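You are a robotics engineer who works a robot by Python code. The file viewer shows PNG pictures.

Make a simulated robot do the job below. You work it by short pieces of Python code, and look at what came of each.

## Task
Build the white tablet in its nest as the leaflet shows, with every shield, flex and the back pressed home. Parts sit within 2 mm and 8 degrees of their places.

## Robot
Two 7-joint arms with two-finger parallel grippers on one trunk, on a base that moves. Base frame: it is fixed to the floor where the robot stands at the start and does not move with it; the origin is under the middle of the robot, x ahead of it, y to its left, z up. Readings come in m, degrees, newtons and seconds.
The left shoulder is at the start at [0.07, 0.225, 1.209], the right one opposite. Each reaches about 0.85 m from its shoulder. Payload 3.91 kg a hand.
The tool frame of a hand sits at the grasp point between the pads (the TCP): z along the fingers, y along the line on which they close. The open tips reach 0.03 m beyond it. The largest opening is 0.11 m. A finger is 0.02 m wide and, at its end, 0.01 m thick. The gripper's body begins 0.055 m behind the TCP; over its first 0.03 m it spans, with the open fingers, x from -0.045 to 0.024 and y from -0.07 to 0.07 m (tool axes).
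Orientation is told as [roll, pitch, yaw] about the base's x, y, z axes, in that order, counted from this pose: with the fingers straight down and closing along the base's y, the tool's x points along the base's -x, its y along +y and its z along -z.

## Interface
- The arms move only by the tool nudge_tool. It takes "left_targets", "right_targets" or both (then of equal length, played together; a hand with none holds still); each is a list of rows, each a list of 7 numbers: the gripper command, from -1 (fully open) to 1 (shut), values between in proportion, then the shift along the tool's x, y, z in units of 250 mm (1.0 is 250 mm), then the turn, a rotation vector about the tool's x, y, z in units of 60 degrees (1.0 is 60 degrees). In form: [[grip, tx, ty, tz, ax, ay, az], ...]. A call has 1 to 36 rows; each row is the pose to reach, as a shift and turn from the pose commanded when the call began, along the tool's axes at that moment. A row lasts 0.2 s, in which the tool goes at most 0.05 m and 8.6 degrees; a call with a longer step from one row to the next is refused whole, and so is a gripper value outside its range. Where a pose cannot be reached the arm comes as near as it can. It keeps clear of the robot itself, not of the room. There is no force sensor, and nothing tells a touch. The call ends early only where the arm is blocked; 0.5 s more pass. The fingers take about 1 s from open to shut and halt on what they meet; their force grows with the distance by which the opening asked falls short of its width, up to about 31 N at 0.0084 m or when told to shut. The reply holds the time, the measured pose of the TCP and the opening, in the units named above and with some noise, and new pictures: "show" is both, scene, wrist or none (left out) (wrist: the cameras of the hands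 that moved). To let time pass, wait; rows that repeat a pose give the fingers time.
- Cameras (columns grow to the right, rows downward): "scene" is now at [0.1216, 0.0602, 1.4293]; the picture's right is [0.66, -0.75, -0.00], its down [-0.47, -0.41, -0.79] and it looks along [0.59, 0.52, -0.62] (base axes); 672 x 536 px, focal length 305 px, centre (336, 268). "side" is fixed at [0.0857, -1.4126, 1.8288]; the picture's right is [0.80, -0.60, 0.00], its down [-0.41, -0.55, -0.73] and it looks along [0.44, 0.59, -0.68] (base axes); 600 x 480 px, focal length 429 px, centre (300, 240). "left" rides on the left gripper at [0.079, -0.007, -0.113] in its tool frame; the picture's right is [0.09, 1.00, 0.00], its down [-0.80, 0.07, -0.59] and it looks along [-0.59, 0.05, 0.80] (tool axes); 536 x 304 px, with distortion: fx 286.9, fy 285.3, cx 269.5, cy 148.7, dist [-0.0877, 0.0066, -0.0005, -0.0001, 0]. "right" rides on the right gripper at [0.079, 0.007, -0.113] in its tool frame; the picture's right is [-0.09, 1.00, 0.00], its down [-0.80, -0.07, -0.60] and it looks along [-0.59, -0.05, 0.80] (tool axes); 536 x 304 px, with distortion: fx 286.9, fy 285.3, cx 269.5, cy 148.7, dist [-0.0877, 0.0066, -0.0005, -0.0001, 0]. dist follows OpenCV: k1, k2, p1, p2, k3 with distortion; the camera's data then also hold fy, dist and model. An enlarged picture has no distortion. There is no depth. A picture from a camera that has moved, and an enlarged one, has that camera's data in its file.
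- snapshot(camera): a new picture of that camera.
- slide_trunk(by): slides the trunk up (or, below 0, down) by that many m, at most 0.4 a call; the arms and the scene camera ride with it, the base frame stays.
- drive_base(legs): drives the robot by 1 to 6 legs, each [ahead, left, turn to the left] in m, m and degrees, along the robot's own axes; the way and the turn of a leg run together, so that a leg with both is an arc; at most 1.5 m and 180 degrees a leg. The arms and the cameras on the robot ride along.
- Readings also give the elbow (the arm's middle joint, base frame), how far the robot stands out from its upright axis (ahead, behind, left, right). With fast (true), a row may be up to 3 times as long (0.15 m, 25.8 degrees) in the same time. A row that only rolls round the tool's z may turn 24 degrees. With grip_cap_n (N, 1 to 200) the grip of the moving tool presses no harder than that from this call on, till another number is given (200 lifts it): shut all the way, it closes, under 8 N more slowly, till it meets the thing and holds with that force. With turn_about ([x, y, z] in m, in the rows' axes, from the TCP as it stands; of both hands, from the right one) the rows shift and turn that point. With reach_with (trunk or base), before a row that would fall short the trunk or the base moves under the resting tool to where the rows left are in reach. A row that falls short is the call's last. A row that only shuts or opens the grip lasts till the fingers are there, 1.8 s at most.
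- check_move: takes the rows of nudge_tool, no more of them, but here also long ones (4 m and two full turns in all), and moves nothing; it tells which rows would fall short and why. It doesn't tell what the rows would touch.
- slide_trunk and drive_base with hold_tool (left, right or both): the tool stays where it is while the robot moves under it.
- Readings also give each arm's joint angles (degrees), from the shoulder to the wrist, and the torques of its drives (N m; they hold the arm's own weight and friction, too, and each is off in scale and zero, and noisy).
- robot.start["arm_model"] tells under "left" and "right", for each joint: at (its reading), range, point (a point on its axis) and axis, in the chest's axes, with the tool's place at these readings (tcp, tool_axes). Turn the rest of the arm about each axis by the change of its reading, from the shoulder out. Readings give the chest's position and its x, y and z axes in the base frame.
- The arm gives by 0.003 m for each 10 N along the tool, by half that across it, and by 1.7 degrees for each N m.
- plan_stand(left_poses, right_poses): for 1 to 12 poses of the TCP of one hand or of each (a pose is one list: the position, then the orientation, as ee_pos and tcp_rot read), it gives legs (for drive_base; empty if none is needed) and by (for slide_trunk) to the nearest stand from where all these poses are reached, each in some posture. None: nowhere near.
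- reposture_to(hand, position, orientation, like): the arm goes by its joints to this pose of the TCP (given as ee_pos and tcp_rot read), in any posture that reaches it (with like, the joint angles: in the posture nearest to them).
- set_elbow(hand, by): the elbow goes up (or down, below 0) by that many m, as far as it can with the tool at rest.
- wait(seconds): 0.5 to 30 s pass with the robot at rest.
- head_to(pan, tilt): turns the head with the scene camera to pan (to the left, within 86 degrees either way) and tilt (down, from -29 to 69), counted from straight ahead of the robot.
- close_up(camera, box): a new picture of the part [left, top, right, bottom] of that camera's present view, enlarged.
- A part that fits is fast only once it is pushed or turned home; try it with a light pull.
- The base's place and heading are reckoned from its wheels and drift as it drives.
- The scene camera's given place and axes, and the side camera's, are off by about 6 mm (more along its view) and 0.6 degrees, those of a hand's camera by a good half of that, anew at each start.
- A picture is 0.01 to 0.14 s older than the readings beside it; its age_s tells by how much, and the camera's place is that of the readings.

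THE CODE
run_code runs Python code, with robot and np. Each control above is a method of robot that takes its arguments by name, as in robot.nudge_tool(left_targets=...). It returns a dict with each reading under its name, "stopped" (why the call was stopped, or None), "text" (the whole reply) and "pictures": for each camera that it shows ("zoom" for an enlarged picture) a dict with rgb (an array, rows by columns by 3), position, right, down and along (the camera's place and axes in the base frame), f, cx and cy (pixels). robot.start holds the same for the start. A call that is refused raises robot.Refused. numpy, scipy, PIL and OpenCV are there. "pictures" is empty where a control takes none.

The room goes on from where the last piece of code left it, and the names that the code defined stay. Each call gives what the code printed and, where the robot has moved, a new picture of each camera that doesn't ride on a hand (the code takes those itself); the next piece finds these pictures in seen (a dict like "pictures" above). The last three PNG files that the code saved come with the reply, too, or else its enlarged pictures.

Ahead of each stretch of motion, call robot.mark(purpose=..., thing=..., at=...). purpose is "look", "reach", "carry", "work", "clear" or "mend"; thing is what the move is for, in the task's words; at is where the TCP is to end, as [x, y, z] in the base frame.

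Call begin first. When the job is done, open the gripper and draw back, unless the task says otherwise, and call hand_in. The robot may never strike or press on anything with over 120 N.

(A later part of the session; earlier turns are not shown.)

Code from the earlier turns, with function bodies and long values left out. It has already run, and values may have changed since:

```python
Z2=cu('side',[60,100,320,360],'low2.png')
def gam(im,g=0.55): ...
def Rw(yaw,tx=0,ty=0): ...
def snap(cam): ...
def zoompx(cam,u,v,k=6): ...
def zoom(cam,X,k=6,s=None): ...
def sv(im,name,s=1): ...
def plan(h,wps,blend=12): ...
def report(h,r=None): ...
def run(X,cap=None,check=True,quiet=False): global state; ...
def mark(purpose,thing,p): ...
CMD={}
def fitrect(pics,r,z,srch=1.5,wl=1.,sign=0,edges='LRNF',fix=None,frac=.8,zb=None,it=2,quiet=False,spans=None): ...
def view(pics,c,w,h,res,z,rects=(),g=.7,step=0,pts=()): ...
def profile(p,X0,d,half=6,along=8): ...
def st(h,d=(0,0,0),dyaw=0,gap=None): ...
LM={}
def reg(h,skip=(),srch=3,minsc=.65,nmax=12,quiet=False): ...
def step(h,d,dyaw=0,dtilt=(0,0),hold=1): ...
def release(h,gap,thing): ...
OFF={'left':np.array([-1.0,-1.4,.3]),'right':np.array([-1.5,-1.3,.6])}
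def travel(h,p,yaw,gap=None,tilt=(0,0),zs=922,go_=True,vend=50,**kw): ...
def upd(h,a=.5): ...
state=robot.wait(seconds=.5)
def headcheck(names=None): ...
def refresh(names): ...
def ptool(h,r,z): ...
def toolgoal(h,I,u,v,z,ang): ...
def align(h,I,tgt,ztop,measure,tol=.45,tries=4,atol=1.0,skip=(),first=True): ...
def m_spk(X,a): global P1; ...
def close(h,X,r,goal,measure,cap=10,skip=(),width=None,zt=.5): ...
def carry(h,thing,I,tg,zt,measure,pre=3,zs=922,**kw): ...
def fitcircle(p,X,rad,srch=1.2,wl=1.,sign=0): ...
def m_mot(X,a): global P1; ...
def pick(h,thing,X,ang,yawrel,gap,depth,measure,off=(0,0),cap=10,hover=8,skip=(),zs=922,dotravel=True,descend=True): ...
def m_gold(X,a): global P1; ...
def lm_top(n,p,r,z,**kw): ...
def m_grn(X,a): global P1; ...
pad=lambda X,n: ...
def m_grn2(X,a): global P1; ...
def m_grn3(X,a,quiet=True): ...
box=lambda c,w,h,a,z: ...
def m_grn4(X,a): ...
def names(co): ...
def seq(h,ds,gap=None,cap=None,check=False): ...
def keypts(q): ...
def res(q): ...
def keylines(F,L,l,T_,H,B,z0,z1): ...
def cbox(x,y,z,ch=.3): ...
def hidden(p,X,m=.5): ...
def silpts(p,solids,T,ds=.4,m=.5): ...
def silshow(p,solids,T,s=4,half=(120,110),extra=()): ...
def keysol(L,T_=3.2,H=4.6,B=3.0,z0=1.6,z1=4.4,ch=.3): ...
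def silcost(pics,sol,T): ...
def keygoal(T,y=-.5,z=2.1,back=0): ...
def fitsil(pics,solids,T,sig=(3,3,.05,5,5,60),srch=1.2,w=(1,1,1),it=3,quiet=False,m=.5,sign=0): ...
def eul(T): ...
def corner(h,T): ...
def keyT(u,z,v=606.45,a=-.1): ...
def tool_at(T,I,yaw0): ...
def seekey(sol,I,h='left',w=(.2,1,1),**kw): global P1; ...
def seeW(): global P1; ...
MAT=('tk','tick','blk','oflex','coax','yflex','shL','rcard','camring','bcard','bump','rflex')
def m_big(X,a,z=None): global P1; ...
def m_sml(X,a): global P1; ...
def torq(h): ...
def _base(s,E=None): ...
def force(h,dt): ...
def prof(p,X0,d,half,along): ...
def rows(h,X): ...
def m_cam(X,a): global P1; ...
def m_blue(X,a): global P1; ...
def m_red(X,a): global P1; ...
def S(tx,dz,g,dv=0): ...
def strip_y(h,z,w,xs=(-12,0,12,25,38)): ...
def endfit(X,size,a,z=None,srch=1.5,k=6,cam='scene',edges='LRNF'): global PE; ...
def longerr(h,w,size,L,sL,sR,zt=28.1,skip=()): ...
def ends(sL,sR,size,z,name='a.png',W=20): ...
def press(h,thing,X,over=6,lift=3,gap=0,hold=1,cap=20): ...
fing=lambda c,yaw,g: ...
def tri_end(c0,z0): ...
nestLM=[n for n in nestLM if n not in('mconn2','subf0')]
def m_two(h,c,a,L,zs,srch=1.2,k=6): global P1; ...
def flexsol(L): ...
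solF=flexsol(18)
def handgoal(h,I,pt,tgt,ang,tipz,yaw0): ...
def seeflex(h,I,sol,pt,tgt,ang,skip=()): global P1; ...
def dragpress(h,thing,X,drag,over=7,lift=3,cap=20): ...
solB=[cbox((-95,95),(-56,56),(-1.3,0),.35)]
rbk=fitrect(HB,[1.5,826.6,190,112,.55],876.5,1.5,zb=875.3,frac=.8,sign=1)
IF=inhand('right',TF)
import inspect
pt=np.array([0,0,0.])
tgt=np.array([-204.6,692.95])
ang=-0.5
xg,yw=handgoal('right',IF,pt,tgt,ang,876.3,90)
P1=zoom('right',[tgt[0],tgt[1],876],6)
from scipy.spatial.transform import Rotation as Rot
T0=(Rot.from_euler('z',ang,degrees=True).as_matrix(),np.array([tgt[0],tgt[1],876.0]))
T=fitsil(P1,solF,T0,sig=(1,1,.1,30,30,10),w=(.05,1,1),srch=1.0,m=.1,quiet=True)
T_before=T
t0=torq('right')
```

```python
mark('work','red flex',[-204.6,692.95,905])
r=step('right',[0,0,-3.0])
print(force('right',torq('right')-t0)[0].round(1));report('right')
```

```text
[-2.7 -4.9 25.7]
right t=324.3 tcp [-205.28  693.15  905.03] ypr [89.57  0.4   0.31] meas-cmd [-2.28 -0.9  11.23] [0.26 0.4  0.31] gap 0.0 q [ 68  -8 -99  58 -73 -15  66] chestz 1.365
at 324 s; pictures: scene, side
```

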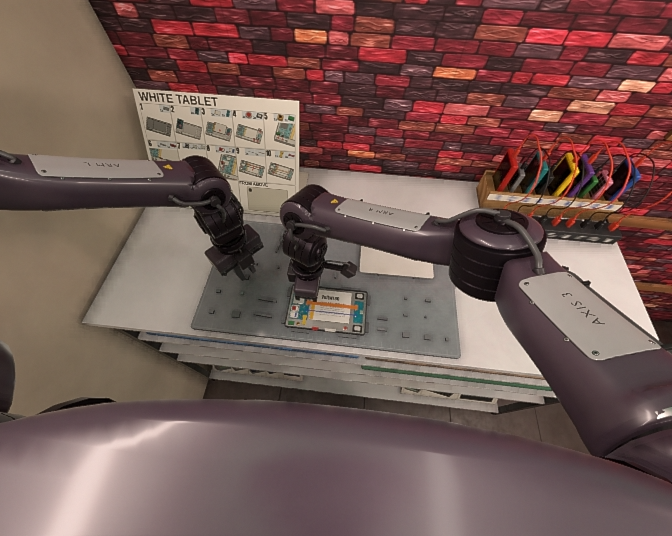

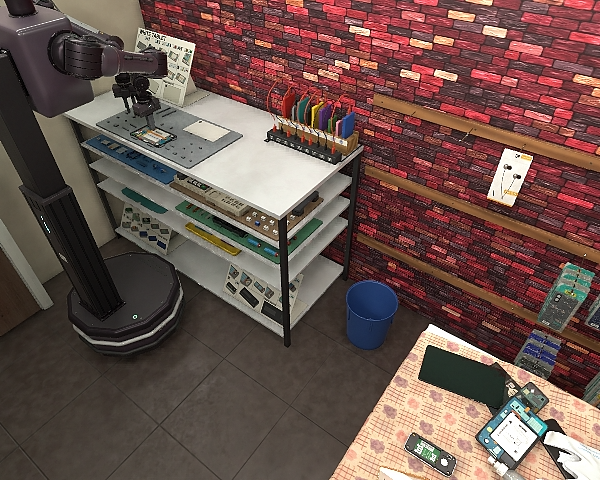

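```python
mark('clear','red flex',[-204.6,692.95,925])
X_=np.array([st('right',[0,0,7]),st('right',[0,0,15]),st('right',[0,0,26],gap=9),st('right',[0,0,32],gap=18),st('right',[0,0,32],gap=18)])
r=run({'right':X_},check=False,quiet=True)
reg('right',skip=MAT+('mconn1','batf4'),quiet=True);upd('right');report('right')
P1=zoom('right',[tgt[0],tgt[1],876],6)
T=fitsil(P1,solF,T_before,sig=(1,1,.1,30,30,10),w=(.05,1,1),srch=1.0,m=.1,quiet=True);print(T[1].round(2),eul(T).round(2),'before',T_before[1].round(2),eul(T_before).round(2))
sv(silshow(P1,solF,T,s=3,half=(200,140)),'a.png')
print([a for a in dir(P1) if not a.startswith('_')])
```

```text
right t=325.6 tcp [-204.05  692.94  926.38] ypr [89.49  0.03  0.05] meas-cmd [-1.05 -1.11  0.58] [0.17 0.03 0.05] gap 18.1 q [ 71  -6 -99  62 -75 -14  69] chestz 1.364 
[-204.87  693.09  875.99] [-0.23 -0.3   0.6 ] before [-204.46  692.9   875.99] [-0.23  0.11  0.28]
['Rg', 'cam', 'cx', 'cy', 'dist', 'f', 'fy', 'key', 'lab', 'onz', 'pose', 'proj', 'ray', 'rgb', 'tg', 'tool', 'top']
at 326 s; pictures: scene, side, a.png
```

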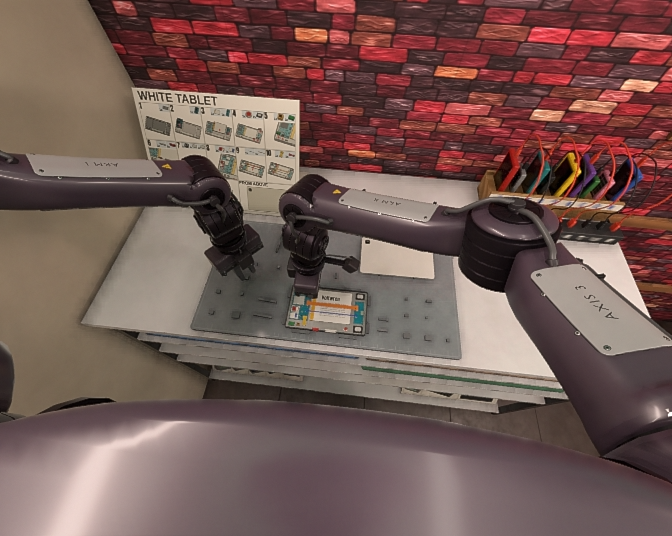

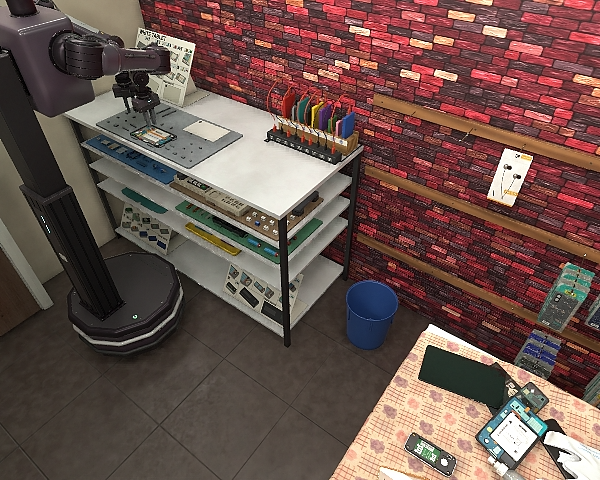

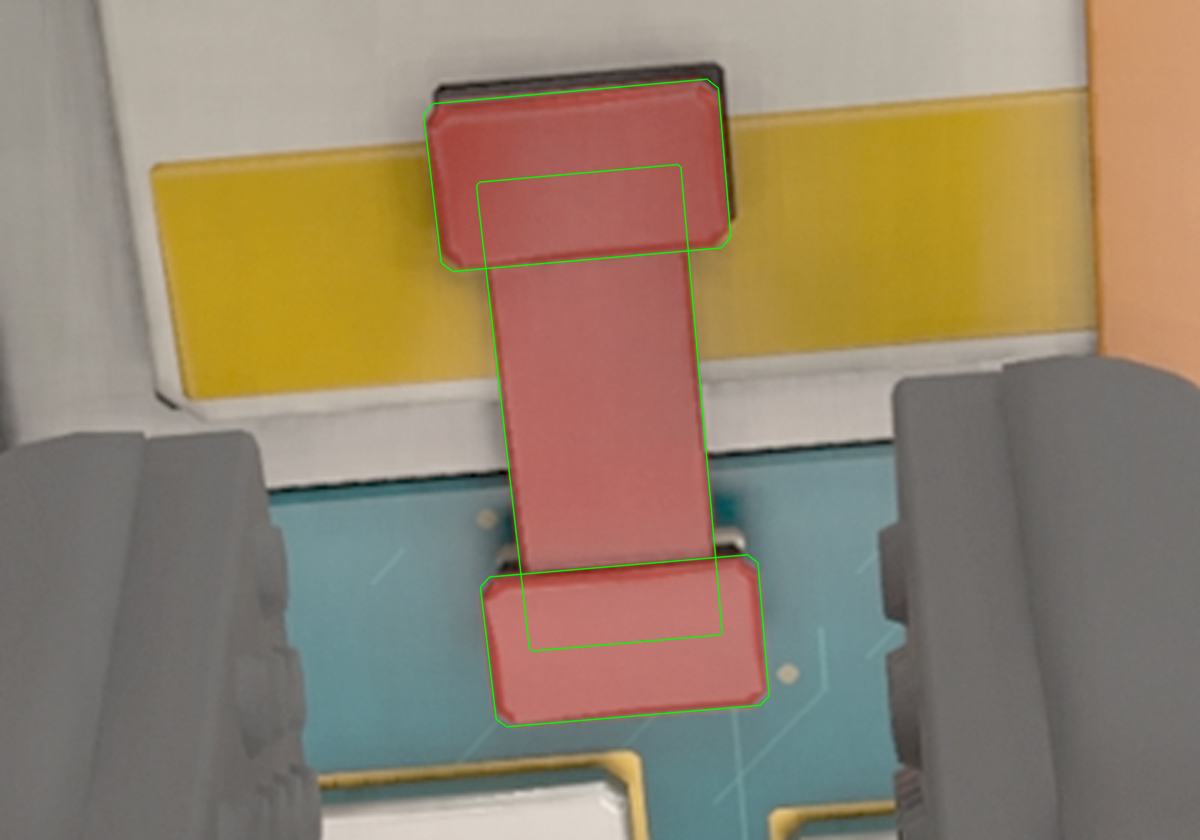

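```python
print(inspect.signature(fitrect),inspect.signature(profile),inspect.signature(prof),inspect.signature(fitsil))
for k in range(3):
    P1=zoom('right',[tgt[0],tgt[1],876],6)
    for z0 in (875.6,876.0):
        T_=fitsil(P1,solF,(T[0],np.r_[T[1][:2],z0]),sig=(1,1,.02,3,3,10),w=(.05,1,1),srch=.5,m=.1,quiet=True);print(z0,T_[1].round(2),eul(T_).round(2))
Pw=zoom('right',[-215,675,875],2.5);sv(Pw.rgb,'a.png',2)
sv(view([P1],(-204,693),34,26,30,875.9),'b.png')
for k in nestLM: print(k,LM[k] if not isinstance(LM[k],dict) else {a:b for a,b in LM[k].items() if np.size(b)<8})
```

```text
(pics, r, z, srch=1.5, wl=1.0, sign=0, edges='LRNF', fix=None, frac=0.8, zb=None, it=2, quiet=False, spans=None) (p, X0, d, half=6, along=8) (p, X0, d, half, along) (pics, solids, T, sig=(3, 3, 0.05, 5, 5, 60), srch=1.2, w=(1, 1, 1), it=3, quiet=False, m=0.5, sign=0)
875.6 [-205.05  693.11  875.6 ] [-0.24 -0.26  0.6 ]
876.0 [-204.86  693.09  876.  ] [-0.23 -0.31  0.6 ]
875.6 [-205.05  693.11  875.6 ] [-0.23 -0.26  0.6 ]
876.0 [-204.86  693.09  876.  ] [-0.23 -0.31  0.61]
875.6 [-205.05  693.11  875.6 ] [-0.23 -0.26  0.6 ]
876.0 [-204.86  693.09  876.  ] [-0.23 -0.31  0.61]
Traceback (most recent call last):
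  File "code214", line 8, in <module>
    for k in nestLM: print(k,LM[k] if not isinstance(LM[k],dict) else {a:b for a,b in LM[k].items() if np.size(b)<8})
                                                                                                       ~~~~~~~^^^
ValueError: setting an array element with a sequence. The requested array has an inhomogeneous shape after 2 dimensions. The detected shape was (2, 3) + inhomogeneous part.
at 326 s; pictures: a.png
```

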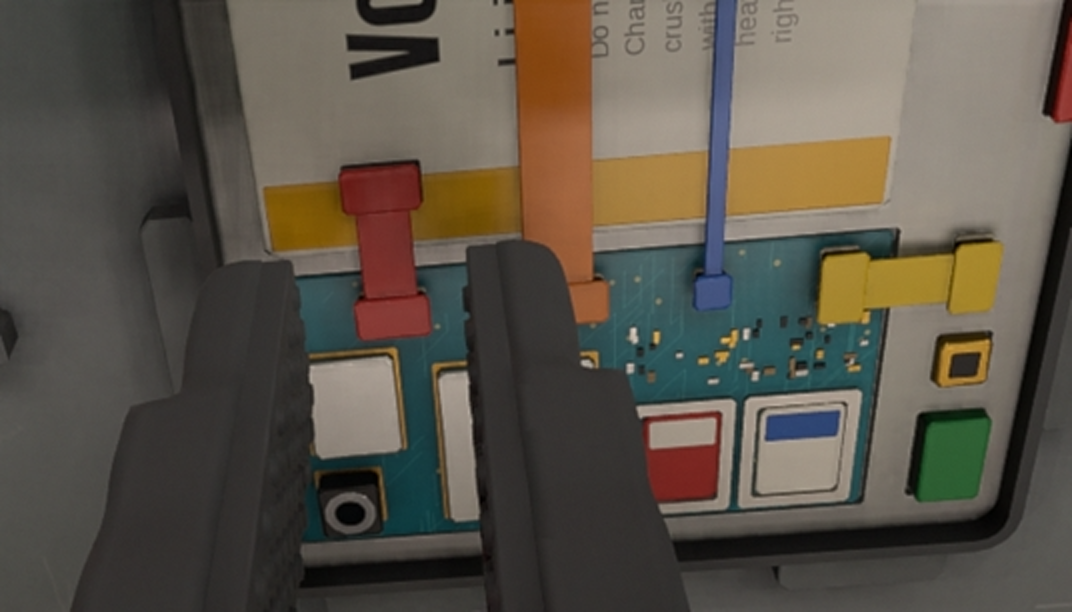

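```python
def edgeline(P,A,B,z,half=1.0,n=12,sign=0,ch=None):
    """fit a straight edge near the segment A-B on the plane z; gives the points"""
    from scipy.ndimage import map_coordinates,gaussian_filter1d
    A=np.array(A,float);B=np.array(B,float);d=(B-A)/np.linalg.norm(B-A);nn=np.array([-d[1],d[0]]);s=np.arange(-half,half,.02);out=[]
    im=P.rgb.astype(float)
    L=np.linalg.norm(B-A)/n
    for f in (np.arange(n)+.5)/n:
        acc=0
        for a in np.linspace(-L/2,L/2,7):
            Q=A+(B-A)*f+a*d+s[:,None]*nn;px=P.proj(np.c_[Q,np.full(len(s),z)])
            acc=acc+np.stack([map_coordinates(im[...,c],[px[:,1],px[:,0]],order=1) for c in range(3)],1)
        g=gaussian_filter1d(acc,3,axis=0,order=1)
        m=np.linalg.norm(g,axis=1) if sign==0 else sign*g.sum(1)
        i=np.argmax(m[3:-3])+3;out.append(A+(B-A)*f+s[i]*nn)
    out=np.array(out);t=(out-A)@d;o=(out-A)@nn;c=np.polyfit(t,o,1);res=o-np.polyval(c,t);k=np.abs(res)<max(.05,2*res.std());c=np.polyfit(t[k],o[k],1)
    mid=A+d*np.linalg.norm(B-A)/2+nn*np.polyval(c,np.linalg.norm(B-A)/2)
    return mid.round(2),round(np.degrees(np.arctan2(d[1],d[0])+np.arctan(c[0])),2),round((o[k]-np.polyval(c,t[k])).std(),3)
Pm=zoom('right',[-195,683,875],3.5)
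print('red far',edgeline(Pm,(-210,696.6),(-199.5,696.6),875.6))
print('red near',edgeline(Pm,(-210,689.6),(-199.5,689.6),875.6))
print('orange far',edgeline(Pm,(-203,675.9),(-175,675.7),875.6,1.5))
print('orange near',edgeline(Pm,(-203,665.7),(-175,665.5),875.6,1.5))
print('bat stripe',edgeline(Pm,(-194.5,677),(-194.5,686),874.4,2),edgeline(Pm,(-194.5,699),(-194.5,706),874.4,2))
sv(Pm.rgb,'a.png',2)
v_=view([Pm],(-200,685),44,44,24,875.6);print(type(v_))
```

```text
red far (array([-204.75,  696.53]), np.float64(1.15), np.float64(0.049))
red near (array([-204.75,  689.58]), np.float64(-0.65), np.float64(0.037))
orange far (array([-189.  ,  675.49]), np.float64(0.21), np.float64(0.124))
orange near (array([-188.99,  666.56]), np.float64(0.01), np.float64(0.03))
bat stripe (array([-194.68,  681.5 ]), np.float64(89.61), np.float64(0.027)) (array([-194.54,  702.5 ]), np.float64(89.25), np.float64(0.028))
<class 'numpy.ndarray'>
at 326 s; pictures: a.png
```

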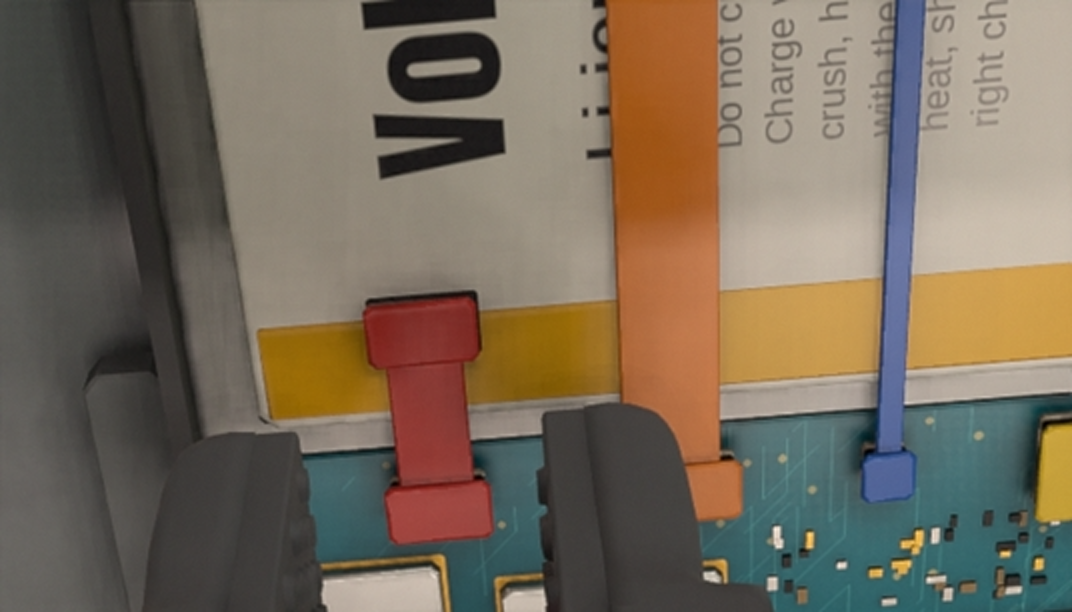

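```python
P1=zoom('right',[-204.6,688,876],6)
sv(view([P1],(-204,688),36,32,28,875.9),'a.png')
for nm,A,B in [('plugR far',(-198,698.1),(-193.6,698.1)),('plugR near',(-198,688.1),(-193.6,688.1)),('plugL far',(-216,698),(-211.6,698)),('plugL near',(-216,688),(-211.6,688)),('strip far',(-210,696.6),(-199.5,696.6)),('strip near',(-210,689.6),(-199.5,689.6)),('plugR left',(-198.85,688.8),(-198.85,697.2)),('plugL left',(-216.85,689),(-216.85,697)),('plugL right',(-210.85,689),(-210.85,697))]:
    print(nm,edgeline(P1,A,B,875.7,.5,n=8))
print('orange far',edgeline(P1,(-202,675.5),(-188,675.5),875.6,.6))
print('pocket edge',edgeline(P1,(-206.4,699),(-206.4,704),873.6,1.5,n=6),edgeline(P1,(-206.4,683),(-206.4,688),873.6,1.5,n=6))
```

```text
plugR far (array([-195.8,  698. ]), np.float64(-1.83), np.float64(0.125))
plugR near (array([-195.8 ,  687.81]), np.float64(-0.42), np.float64(0.01))
plugL far (array([-213.8 ,  698.06]), np.float64(-4.16), np.float64(0.072))
plugL near (array([-213.8 ,  688.16]), np.float64(-0.55), np.float64(0.006))
strip far (array([-204.75,  696.46]), np.float64(0.85), np.float64(0.087))
strip near (array([-204.75,  689.6 ]), np.float64(-0.51), np.float64(0.029))
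plugR left (array([-198.6,  693. ]), np.float64(90.16), np.float64(0.114))
plugL left (array([-216.77,  693.  ]), np.float64(89.85), np.float64(0.022))
plugL right (array([-210.68,  693.  ]), np.float64(87.06), np.float64(0.065))
orange far (array([-195.  ,  675.53]), np.float64(1.15), np.float64(0.073))
pocket edge (array([-207.49,  701.5 ]), np.float64(89.72), np.float64(0.007)) (array([-207.57,  685.5 ]), np.float64(89.69), np.float64(0.005))
at 326 s; pictures: none, as the robot has not moved
```

```python
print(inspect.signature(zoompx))
Z1=zoompx('scene',[232,140,312,204]);sv(Z1.rgb,'a.png',1.5)
Z2=zoom('scene',[1,827,876],6);sv(Z2.rgb,'b.png',1.5)
print(rbk,solB if len(str(solB))<1500 else [ (s.min(0),s.max(0)) for s in solB])
```

```text
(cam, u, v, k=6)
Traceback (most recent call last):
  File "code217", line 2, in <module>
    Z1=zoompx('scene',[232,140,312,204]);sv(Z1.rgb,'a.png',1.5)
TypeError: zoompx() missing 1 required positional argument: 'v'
at 326 s; pictures: none, as the robot has not moved
```

```python
Z1=zoompx('scene',262,180,6);sv(Z1.rgb,'a.png',1.5)
Z2=zoom('scene',[1,827,876],6);sv(Z2.rgb,'b.png',1.5)
print(rbk,[ (s.min(0),s.max(0)) for s in solB])
```

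```text
[  1.333  827.0548 190.3884 111.7148   0.5062] [(array([-95. , -56. ,  -1.3]), array([95., 56.,  0.]))]
at 326 s; pictures: a.png, b.png
```

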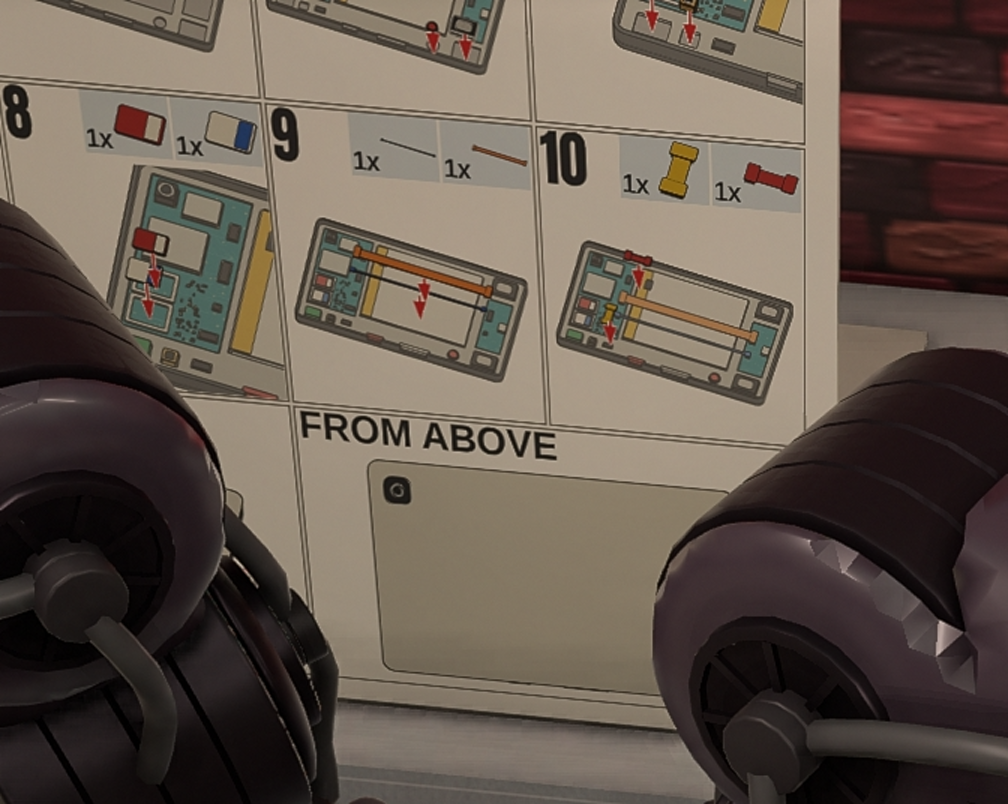

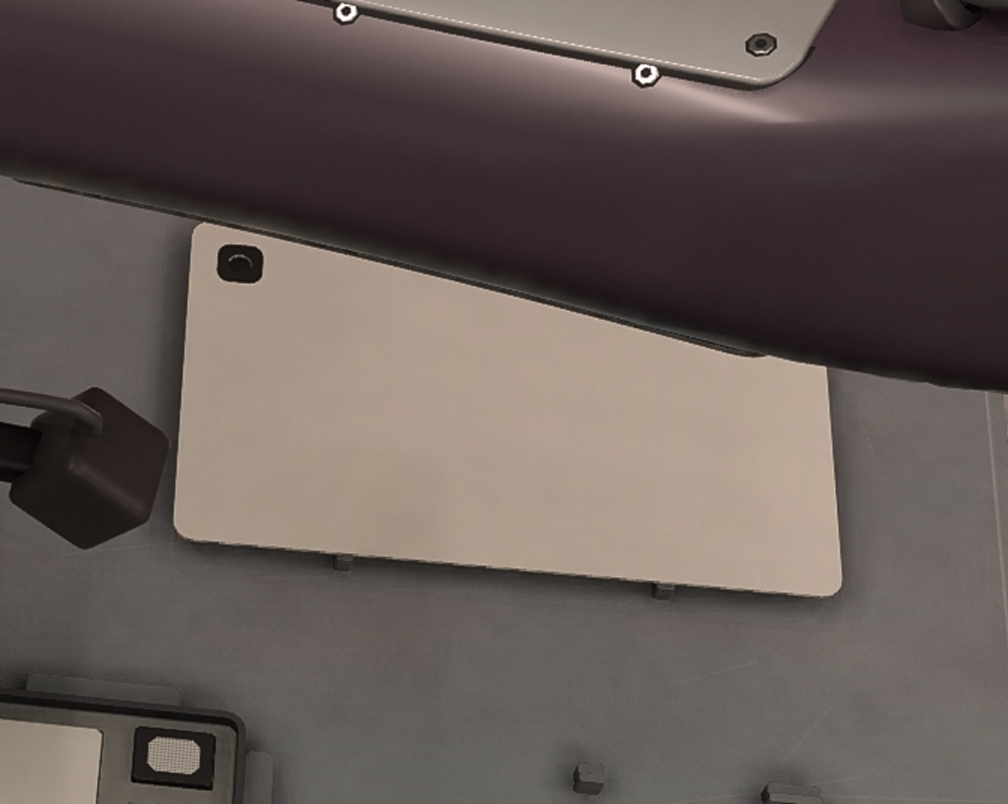

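```python
rb2=fitrect([Z2],list(rbk),876.5,srch=2,edges='LRN',frac=.5,fix={3:111.7} if False else None);print(rb2)
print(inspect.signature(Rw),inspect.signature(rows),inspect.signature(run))
np.set_printoptions(suppress=True,precision=3)
print(Rw(180));print(Rw(180,(10,0)));print(Rw(180,(0,10)))
import dis
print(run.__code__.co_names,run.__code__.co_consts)
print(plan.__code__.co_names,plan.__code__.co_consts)
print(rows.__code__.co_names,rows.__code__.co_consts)
```

```text
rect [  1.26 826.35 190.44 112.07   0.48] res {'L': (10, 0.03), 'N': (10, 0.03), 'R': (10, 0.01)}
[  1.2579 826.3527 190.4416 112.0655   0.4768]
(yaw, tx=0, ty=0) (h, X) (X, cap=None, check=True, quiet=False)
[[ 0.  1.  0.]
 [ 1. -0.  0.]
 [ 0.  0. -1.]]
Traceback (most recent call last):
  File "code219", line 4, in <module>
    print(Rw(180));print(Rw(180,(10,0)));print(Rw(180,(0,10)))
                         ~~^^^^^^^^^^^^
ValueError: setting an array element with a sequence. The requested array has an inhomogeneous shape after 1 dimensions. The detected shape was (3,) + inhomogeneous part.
at 326 s; pictures: none, as the robot has not moved
```

```python
print(Rw(180,10,0));print(Rw(180,0,10));print(Rw(90,10,0))
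import dis
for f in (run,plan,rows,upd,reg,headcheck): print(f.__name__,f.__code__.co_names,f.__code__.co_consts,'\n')
```

```text
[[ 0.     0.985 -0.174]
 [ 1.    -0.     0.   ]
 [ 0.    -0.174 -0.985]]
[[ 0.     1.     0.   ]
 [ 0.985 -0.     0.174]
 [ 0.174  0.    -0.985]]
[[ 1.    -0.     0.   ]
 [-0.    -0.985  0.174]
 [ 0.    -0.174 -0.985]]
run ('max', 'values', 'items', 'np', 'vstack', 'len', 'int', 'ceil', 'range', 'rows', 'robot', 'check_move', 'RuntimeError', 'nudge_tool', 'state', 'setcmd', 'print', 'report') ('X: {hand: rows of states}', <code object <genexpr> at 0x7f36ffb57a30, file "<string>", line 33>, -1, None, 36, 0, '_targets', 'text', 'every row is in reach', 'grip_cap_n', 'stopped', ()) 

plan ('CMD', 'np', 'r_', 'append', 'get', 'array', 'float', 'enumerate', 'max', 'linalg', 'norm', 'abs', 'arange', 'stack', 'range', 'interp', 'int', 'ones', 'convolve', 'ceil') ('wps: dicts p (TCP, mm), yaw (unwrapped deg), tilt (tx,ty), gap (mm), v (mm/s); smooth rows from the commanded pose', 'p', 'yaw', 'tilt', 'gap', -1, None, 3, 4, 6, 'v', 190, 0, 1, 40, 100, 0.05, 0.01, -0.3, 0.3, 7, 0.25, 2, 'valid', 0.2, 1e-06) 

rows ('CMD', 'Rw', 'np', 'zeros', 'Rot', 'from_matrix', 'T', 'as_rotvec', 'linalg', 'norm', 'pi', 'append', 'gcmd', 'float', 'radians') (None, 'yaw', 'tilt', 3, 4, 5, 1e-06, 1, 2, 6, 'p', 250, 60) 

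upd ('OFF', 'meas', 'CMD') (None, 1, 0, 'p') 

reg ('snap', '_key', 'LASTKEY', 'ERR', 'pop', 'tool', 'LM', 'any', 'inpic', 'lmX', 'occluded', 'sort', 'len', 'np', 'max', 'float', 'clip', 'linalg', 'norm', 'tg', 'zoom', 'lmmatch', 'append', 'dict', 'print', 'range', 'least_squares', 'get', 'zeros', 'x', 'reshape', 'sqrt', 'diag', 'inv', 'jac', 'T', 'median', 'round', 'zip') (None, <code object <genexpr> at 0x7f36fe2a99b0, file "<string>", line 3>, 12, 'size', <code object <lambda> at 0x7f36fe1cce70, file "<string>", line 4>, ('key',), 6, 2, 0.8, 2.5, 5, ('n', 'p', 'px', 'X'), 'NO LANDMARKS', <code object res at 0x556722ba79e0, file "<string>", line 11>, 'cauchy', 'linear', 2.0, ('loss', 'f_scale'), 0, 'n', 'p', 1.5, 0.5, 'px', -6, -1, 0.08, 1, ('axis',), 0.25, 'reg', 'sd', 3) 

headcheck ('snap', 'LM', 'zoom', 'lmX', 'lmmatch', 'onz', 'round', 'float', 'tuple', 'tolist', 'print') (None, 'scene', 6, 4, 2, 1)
at 326 s; pictures: none, as the robot has not moved
```

```python
TH=12.;GB=36.;EB=2.8
SG={'left':-1,'right':1}
def bk(h,c,ang,zb,off,th=None,g=None,e=None):
    """state of hand h with its outer pad 'off' mm outside the back's end; c: centre of the back, zb: its underside"""
    th=TH if th is None else th;g=GB if g is None else g;e=EB if e is None else e
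    s=SG[h];yaw=s*180+ang;R=Rw(yaw,s*th,0);a=np.radians(ang)
    C=np.r_[np.array(c)+s*(95+off)*np.array([np.cos(a),np.sin(a)]),zb]
    return np.r_[C-s*R[:,1]*g/2-R[:,2]*(29.9-e),yaw,s*th,0,g]
cB=np.array([1.3,826.7]);aB=0.49;zB=875.2
for h in SG: print(h,bk(h,cB,aB,zB,0).round(1),bk(h,(-165,660.4),-.2,880,0).round(1))
def W(x,**k): return dict(p=x[:3],yaw=x[3],tilt=x[4:6],gap=x[6],**k)
XA={}
for h in SG:
    c=CMD[h];e_=bk(h,cB,aB,zB+14,5);mid=(np.r_[c['p'],c['yaw'],c['tilt'],c['gap']]+e_)/2;mid[2]=945;top=e_.copy();top[2]+=12
    XA[h]=plan(h,[W(mid),W(top),W(e_,v=50)])
    print(h,len(XA[h]))
XA['left']=np.vstack([[st('left')]*2,XA['left']])
n=max(len(x) for x in XA.values())+1
for h in SG: XA[h]=np.vstack([XA[h]]+[XA[h][-1:]]*(n-len(XA[h])))
print(np.c_[XA['left'][:,:5],XA['right'][:,:5],np.linalg.norm(XA['left'][:,:3]-XA['right'][:,:3],axis=1)].round(0))
XT={h:np.vstack([XA[h],bk(h,cB,aB,zB,5),bk(h,cB,aB,zB,-3),bk(h,cB,aB,zB+25,-3),bk(h,(-80,745),0,zB+30,-3),bk(h,(-165,660.4),-.2,900,-3),bk(h,(-165,660.4),-.2,880,-3)]) for h in SG}
r=robot.check_move(left_targets=rows('left',XT['left']),right_targets=rows('right',XT['right']));print(r['text'])
```

```text
left [ -81.7  826.   905.5 -179.5  -12.     0.    36. ] [-248.   660.7  910.3 -180.2  -12.     0.    36. ]
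right [ 84.3 827.4 905.5 180.5  12.    0.   36. ] [-82.  660.1 910.3 179.8  12.    0.   36. ]
left 11
right 14
[[-370.  722.  930. -130.    0. -192.  699.  927.   93.    0.  179.]
 [-370.  722.  930. -130.    0. -168.  710.  930.  100.    1.  202.]
 [-356.  726.  931. -132.   -1. -143.  722.  934.  108.    2.  214.]
 [-324.  738.  935. -138.   -2. -117.  733.  937.  116.    4.  207.]
 [-291.  751.  938. -144.   -3.  -92.  745.  940.  124.    5.  199.]
 [-257.  763.  942. -150.   -5.  -67.  756.  944.  132.    6.  190.]
 [-224.  775.  944. -156.   -6.  -42.  768.  944.  140.    7.  182.]
 [-190.  788.  941. -161.   -8.  -16.  779.  941.  148.    8.  174.]
 [-157.  800.  938. -167.   -9.    9.  791.  939.  155.    9.  166.]
 [-123.  812.  935. -173.  -10.   34.  802.  937.  163.   10.  158.]
 [ -94.  823.  931. -178.  -12.   59.  814.  934.  171.   11.  154.]
 [ -87.  826.  923. -180.  -12.   83.  824.  931.  178.   12.  170.]
 [ -87.  826.  919. -180.  -12.   89.  827.  924.  180.   12.  176.]
 [ -87.  826.  919. -180.  -12.   89.  827.  919.  180.   12.  176.]
 [ -87.  826.  919. -180.  -12.   89.  827.  919.  180.   12.  176.]]
every row is in reach
at 326 s; pictures: scene, side
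```

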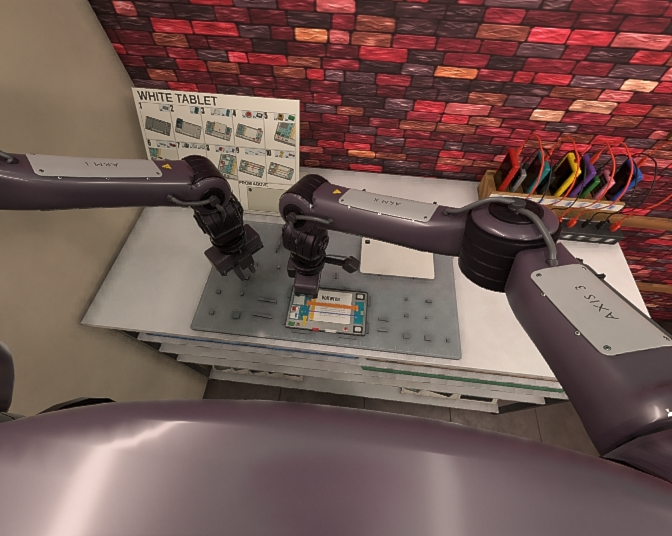

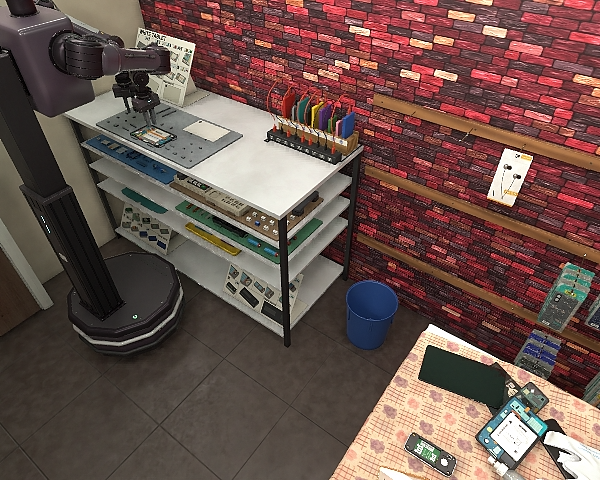

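```python
s_=state() if not inspect.signature(state).parameters else None
for d in (10,20,30,45,60):
    x=bk('left',cB,aB,zB,0);x[:3]+=np.array([.35,.85,-.4])*d
    r=robot.check_move(left_targets=rows('left',np.vstack([st('left'),x])),right_targets=rows('right',np.vstack([bk('right',cB+[150,0],aB,zB+30,0)]*2)));print(d,r['text'][:200])
```

```text
Traceback (most recent call last):
  File "code222", line 1, in <module>
    s_=state() if not inspect.signature(state).parameters else None
                      ~~~~~~~~~~~~~~~~~^^^^^^^
TypeError: {'stopped': None, 'text': "clock: 325.6\nleft_ee_pos: [0.5723, 0.5752, 0.9304]\nleft_tcp_rot: [0.0, -0.3, -112.2]\nleft_finger_gap: 0.0203\nleft_joint angles: [89.4, 45.1, -122.0, 92.9, -57.5, -2.0, 7.2]\nleft_joint torques: [14.23, -0.09, 4.81, 0.12, -0.12, -0.01, 0.0]\nleft_elbow: [0.3528, 0.6828, 1.3501]\nright_ee_pos: [0.5963, 0.4078, 0.9257]\nright_tcp_rot: [0.0, 0.1, 107.5]\nright_finger_gap: 0.0181\nright_joint angles: [71.2, -6.2, -98.7, 62.4, -75.4, -13.8, 68.8]\nright_joint torques: [15.24, -2.9, 6.62, 1.25, -0.01, 0.01, -0.03]\nright_elbow: [0.5922, 0.1292, 1.2661]\nright joints allow a turn about the tool's z of: [110.0, -210.0]\ntrunk travel left (down, up): [-0.859, 0.081]\nrobot x, y, heading: [0.2056, 0.1835, 18.0]\nstands out: [0.539, 0.265, 0.507, 0.283]\nchest position: [0.2105, 0.1879, 1.3636]\nchest axes: [[0.9515, 0.3076, -0.0045], [-0.3076, 0.9515, -0.0017], [0.0038, 0.003, 1.0]]\nhead pan, tilt: [6.0, 60.1]", 'clock': 325.6, 'left_ee_pos': [0.5723, 0.5752, 0.9304], 'left_tcp_rot': [0.0, -0.3, -112.2], 'left_finger_gap': 0.0203, 'left_joint angles': [89.4, 45.1, -122.0, 92.9, -57.5, -2.0, 7.2], 'left_joint torques': [14.23, -0.09, 4.81, 0.12, -0.12, -0.01, 0.0], 'left_elbow': [0.3528, 0.6828, 1.3501], 'right_ee_pos':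 [0.5963, 0.4078, 0.9257], 'right_tcp_rot': [0.0, 0.1, 107.5], 'right_finger_gap': 0.0181, 'right_joint angles': [71.2, -6.2, -98.7, 62.4, -75.4, -13.8, 68.8], 'right_joint torques': [15.24, -2.9, 6.62, 1.25, -0.01, 0.01, -0.03], 'right_elbow': [0.5922, 0.1292, 1.2661], "right joints allow a turn about the tool's z of": [110.0, -210.0], 'trunk travel left (down, up)': [-0.859, 0.081], 'robot x, y, heading': [0.2056, 0.1835, 18.0], 'stands out': [0.539, 0.265, 0.507, 0.283], 'chest position': [0.2105, 0.1879, 1.3636], 'chest axes': [[0.9515, 0.3076, -0.0045], [-0.3076, 0.9515, -0.0017], [0.0038, 0.003, 1.0]], 'head pan, tilt': [6.0, 60.1], 'pictures': {}} is not a callable object
at 326 s; pictures: none, as the robot has not moved
```

```python
for d in (0,10,20,30,45,60):
    x=bk('left',cB,aB,zB,0);x[:3]+=np.array([.35,.85,-.4])*d
    r=robot.check_move(left_targets=rows('left',np.vstack([st('left'),x])),right_targets=rows('right',np.vstack([bk('right',cB+[60,0],aB,zB+30,0)]*2)));print(d,r['text'][:260])
```

```text
0 every row is in reach
10 every row is in reach
20 every row is in reach
30 every row is in reach
45 left hand would fall short: row 2 (row 2: joint 3 at its end (1 is at the shoulder); short by 0.017 m and 2.0 degrees; the last pose is in reach with the trunk moved by -0.15 m; with reach_with the robot looks for a place from which the rows are in reach)
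60 left hand would fall short: row 2 (row 2: joint 3 at its end (1 is at the shoulder); short by 0.037 m and 5.0 degrees; the last pose is in reach with the trunk moved by -0.2 m; with reach_with the robot looks for a place from which the rows are in reach)
at 326 s; pictures: scene, side
```

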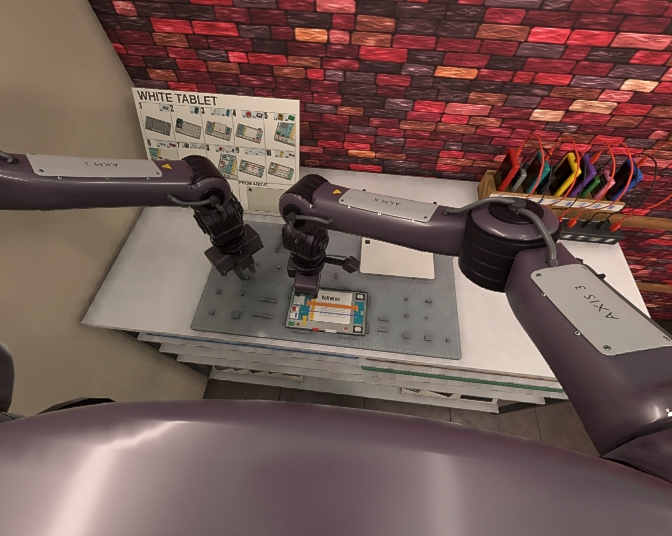

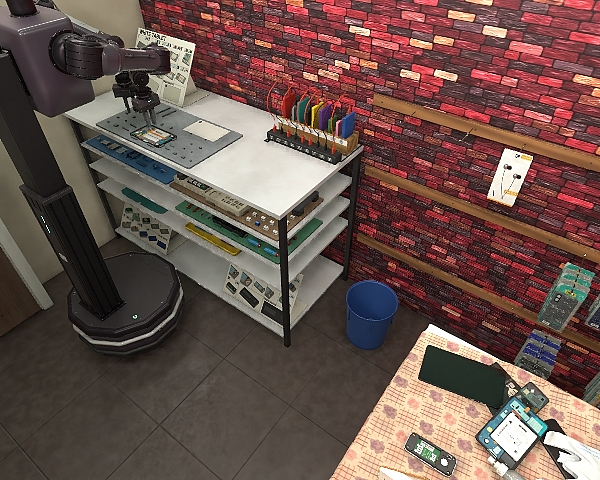

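```python
XA['left']=np.vstack([[st('left')]*2,XA['left'][:-1]]);XA['right']=np.vstack([XA['right'],XA['right'][-1:]])
print(len(XA['left']),len(XA['right']),np.linalg.norm(XA['left'][:,:3]-XA['right'][:,:3],axis=1).round(0))
mark('reach','back',bk('right',cB,aB,zB,0)[:3])
r=run(XA,200)
print(r['stopped'])
Zn=zoom('scene',[-165,660,875],6);sv(Zn.rgb,'a.png',1.6)
sv(snap('left').rgb,'b.png',2);sv(snap('right').rgb,'c.png',2)
```

```text
16 16 [179. 202. 227. 253. 265. 258. 250. 241. 233. 225. 217. 206. 183. 176. 176. 176.]
left t=330.0 tcp [-88.13 822.39 919.74] ypr [-179.54  -11.8    -0.03] meas-cmd [-1.41 -3.56  0.29] [-0.03  0.2  -0.03] gap 35.2 q [  83   -2 -123   49  -49   20  -28] chestz 1.362 
right t=330.0 tcp [ 88.56 824.95 920.91] ypr [180.7   11.89  -0.33] meas-cmd [-0.77 -2.5   1.46] [ 0.21 -0.11 -0.33] gap 35.3 q [  85   29 -121   64  -50   19  -49] chestz 1.362 
None
at 330 s; pictures: scene, side, a.png, b.png, c.png
```

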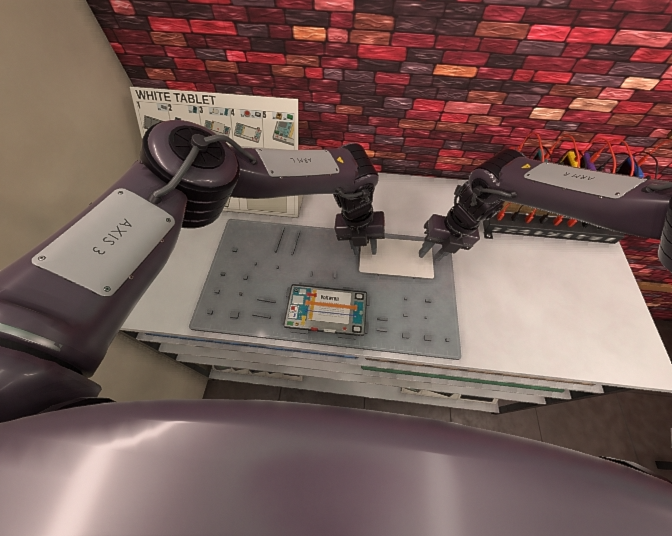

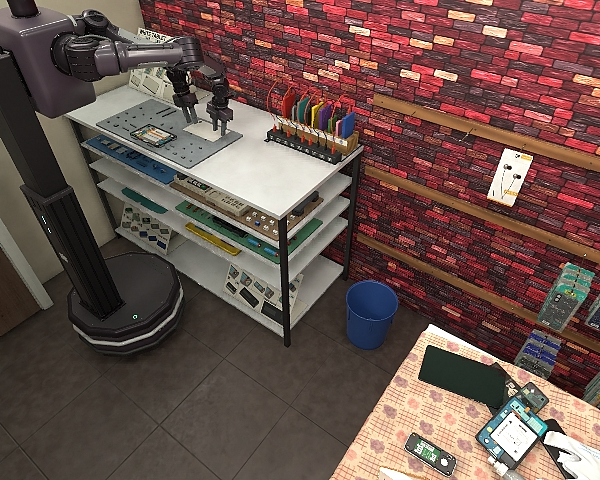

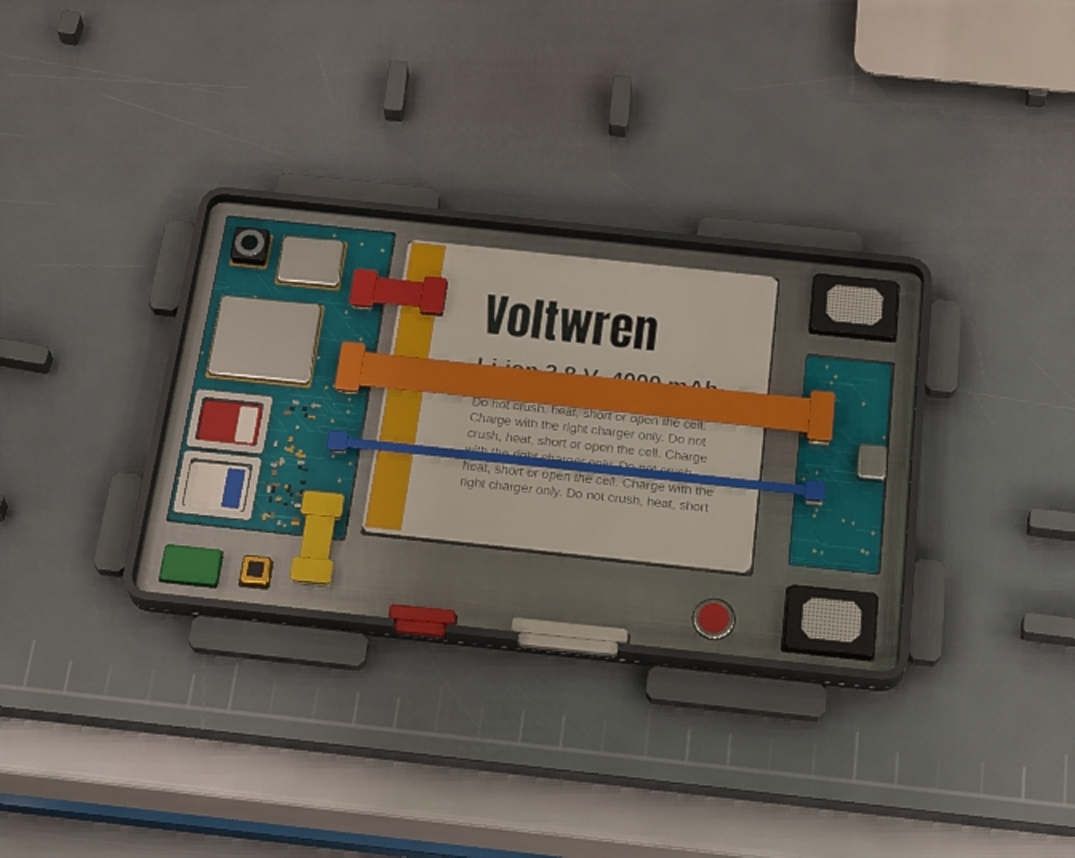

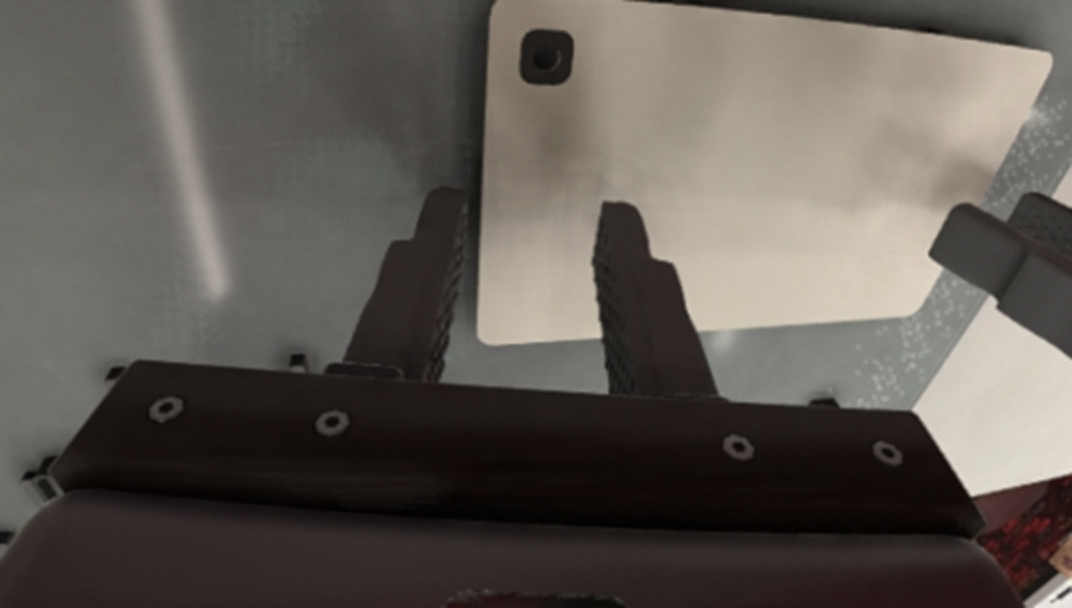

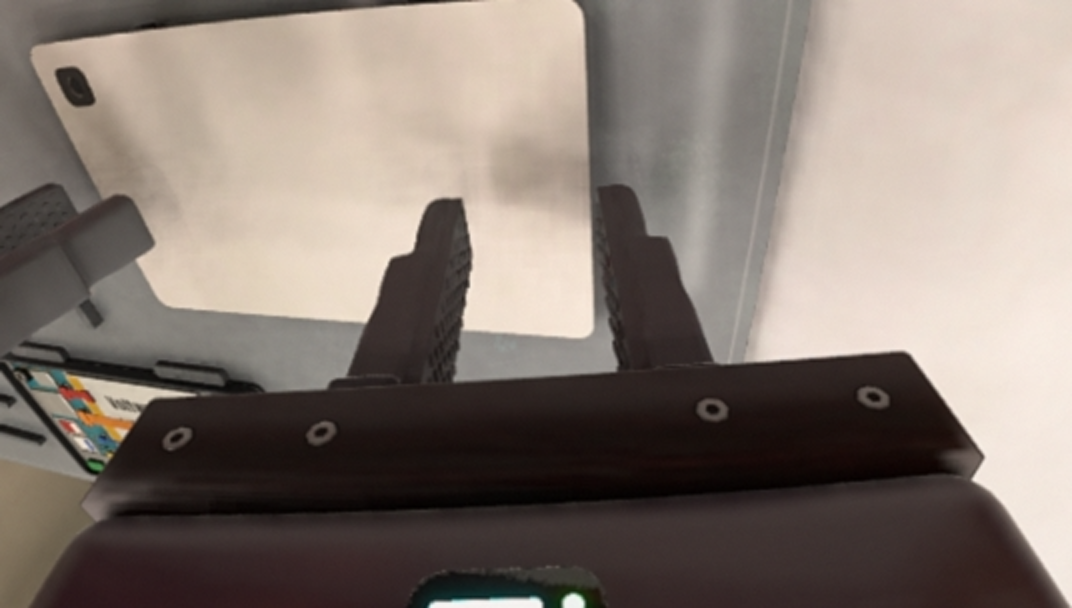

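```python
headcheck(nestLM);refresh(nestLM)
HN=[zoom('scene',[u_,660,875],6) for u_ in(-215,-115)]
sv(view(HN[:1],(-235,660),70,130,7,877.6),'a.png');sv(view(HN[1:],(-95,660),70,130,7,877.6),'b.png')
sv(zoom('scene',[-190,720,870],2.2).rgb,'c.png',1.8)
```

```text
{'batf0': (0.98, (-0.2, 0.0)), 'batf1': (0.98, (-0.2, -0.0)), 'batf4': (0.71, (-0.2, 0.8)), 'mconn1': (0.22, (3.9, -3.4)), 'subf3': (0.8, (-0.3, 0.0)), 'spk1': (0.98, (-0.2, -0.0)), 'spk2': (0.94, (-0.2, -0.0)), 'mot': (0.74, (-0.2, -0.1)), 'blkA': (0.97, (-0.1, 0.0)), 'blkB': (0.98, (-0.0, -0.0)), 'goldin': (0.85, (-0.2, 0.1)), 'grn': (0.89, (-0.2, 0.0)), 'redkey': (0.92, (-0.2, 0.0)), 'camin': (0.94, (-0.2, 0.0)), 'bluein': (0.9, (-0.2, 0.0)), 'redin': (0.92, (-0.2, 0.1))}
at 330 s; pictures: a.png, b.png, c.png
```

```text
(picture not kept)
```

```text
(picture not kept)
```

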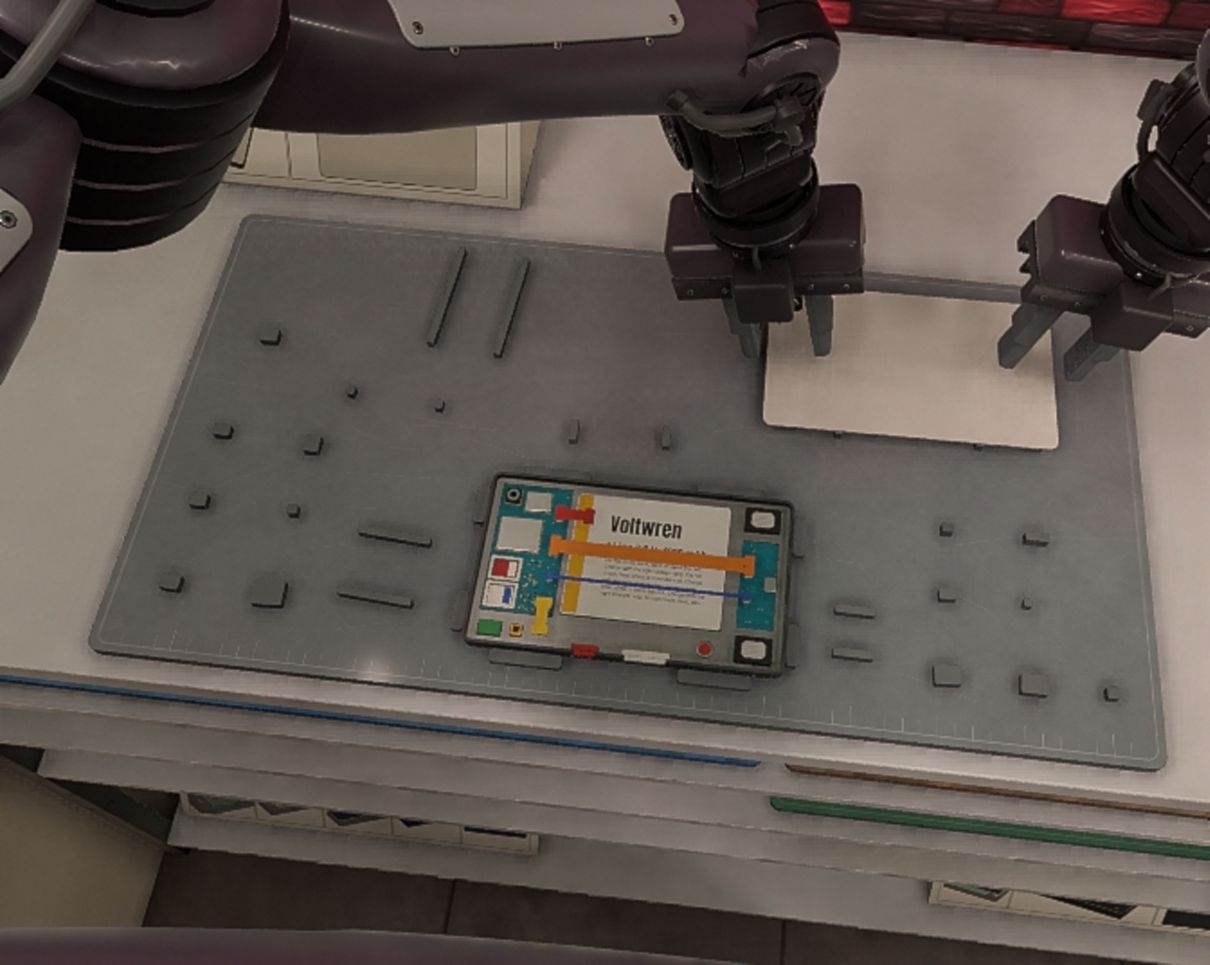

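```python
for k in('mconn1','batf4'):
    LM.pop(k,None)
nestLM=[k for k in nestLM if k in LM]
a_=view(HN[:1],(-240,660),60,130,.13,877.6);b_=view(HN[1:],(-90,660),60,130,.13,877.6)
sv(gam(np.hstack([a_,b_])),'a.png')
print(HN[0].tg)
for nm,P,X0,d in [('L',HN[0],(-260,660),(1,0)),('R',HN[1],(-70,660),(1,0)),('N',HN[0],(-205,604.3),(0,1)),('F',HN[0],(-195,716.3),(0,1))]:
    print(nm);profile(P,np.r_[X0,877.6],np.r_[d,0],5,8)
```

```text
[-118.961  378.379 1549.8  ]
L
R
N
F
at 330 s; pictures: a.png
```

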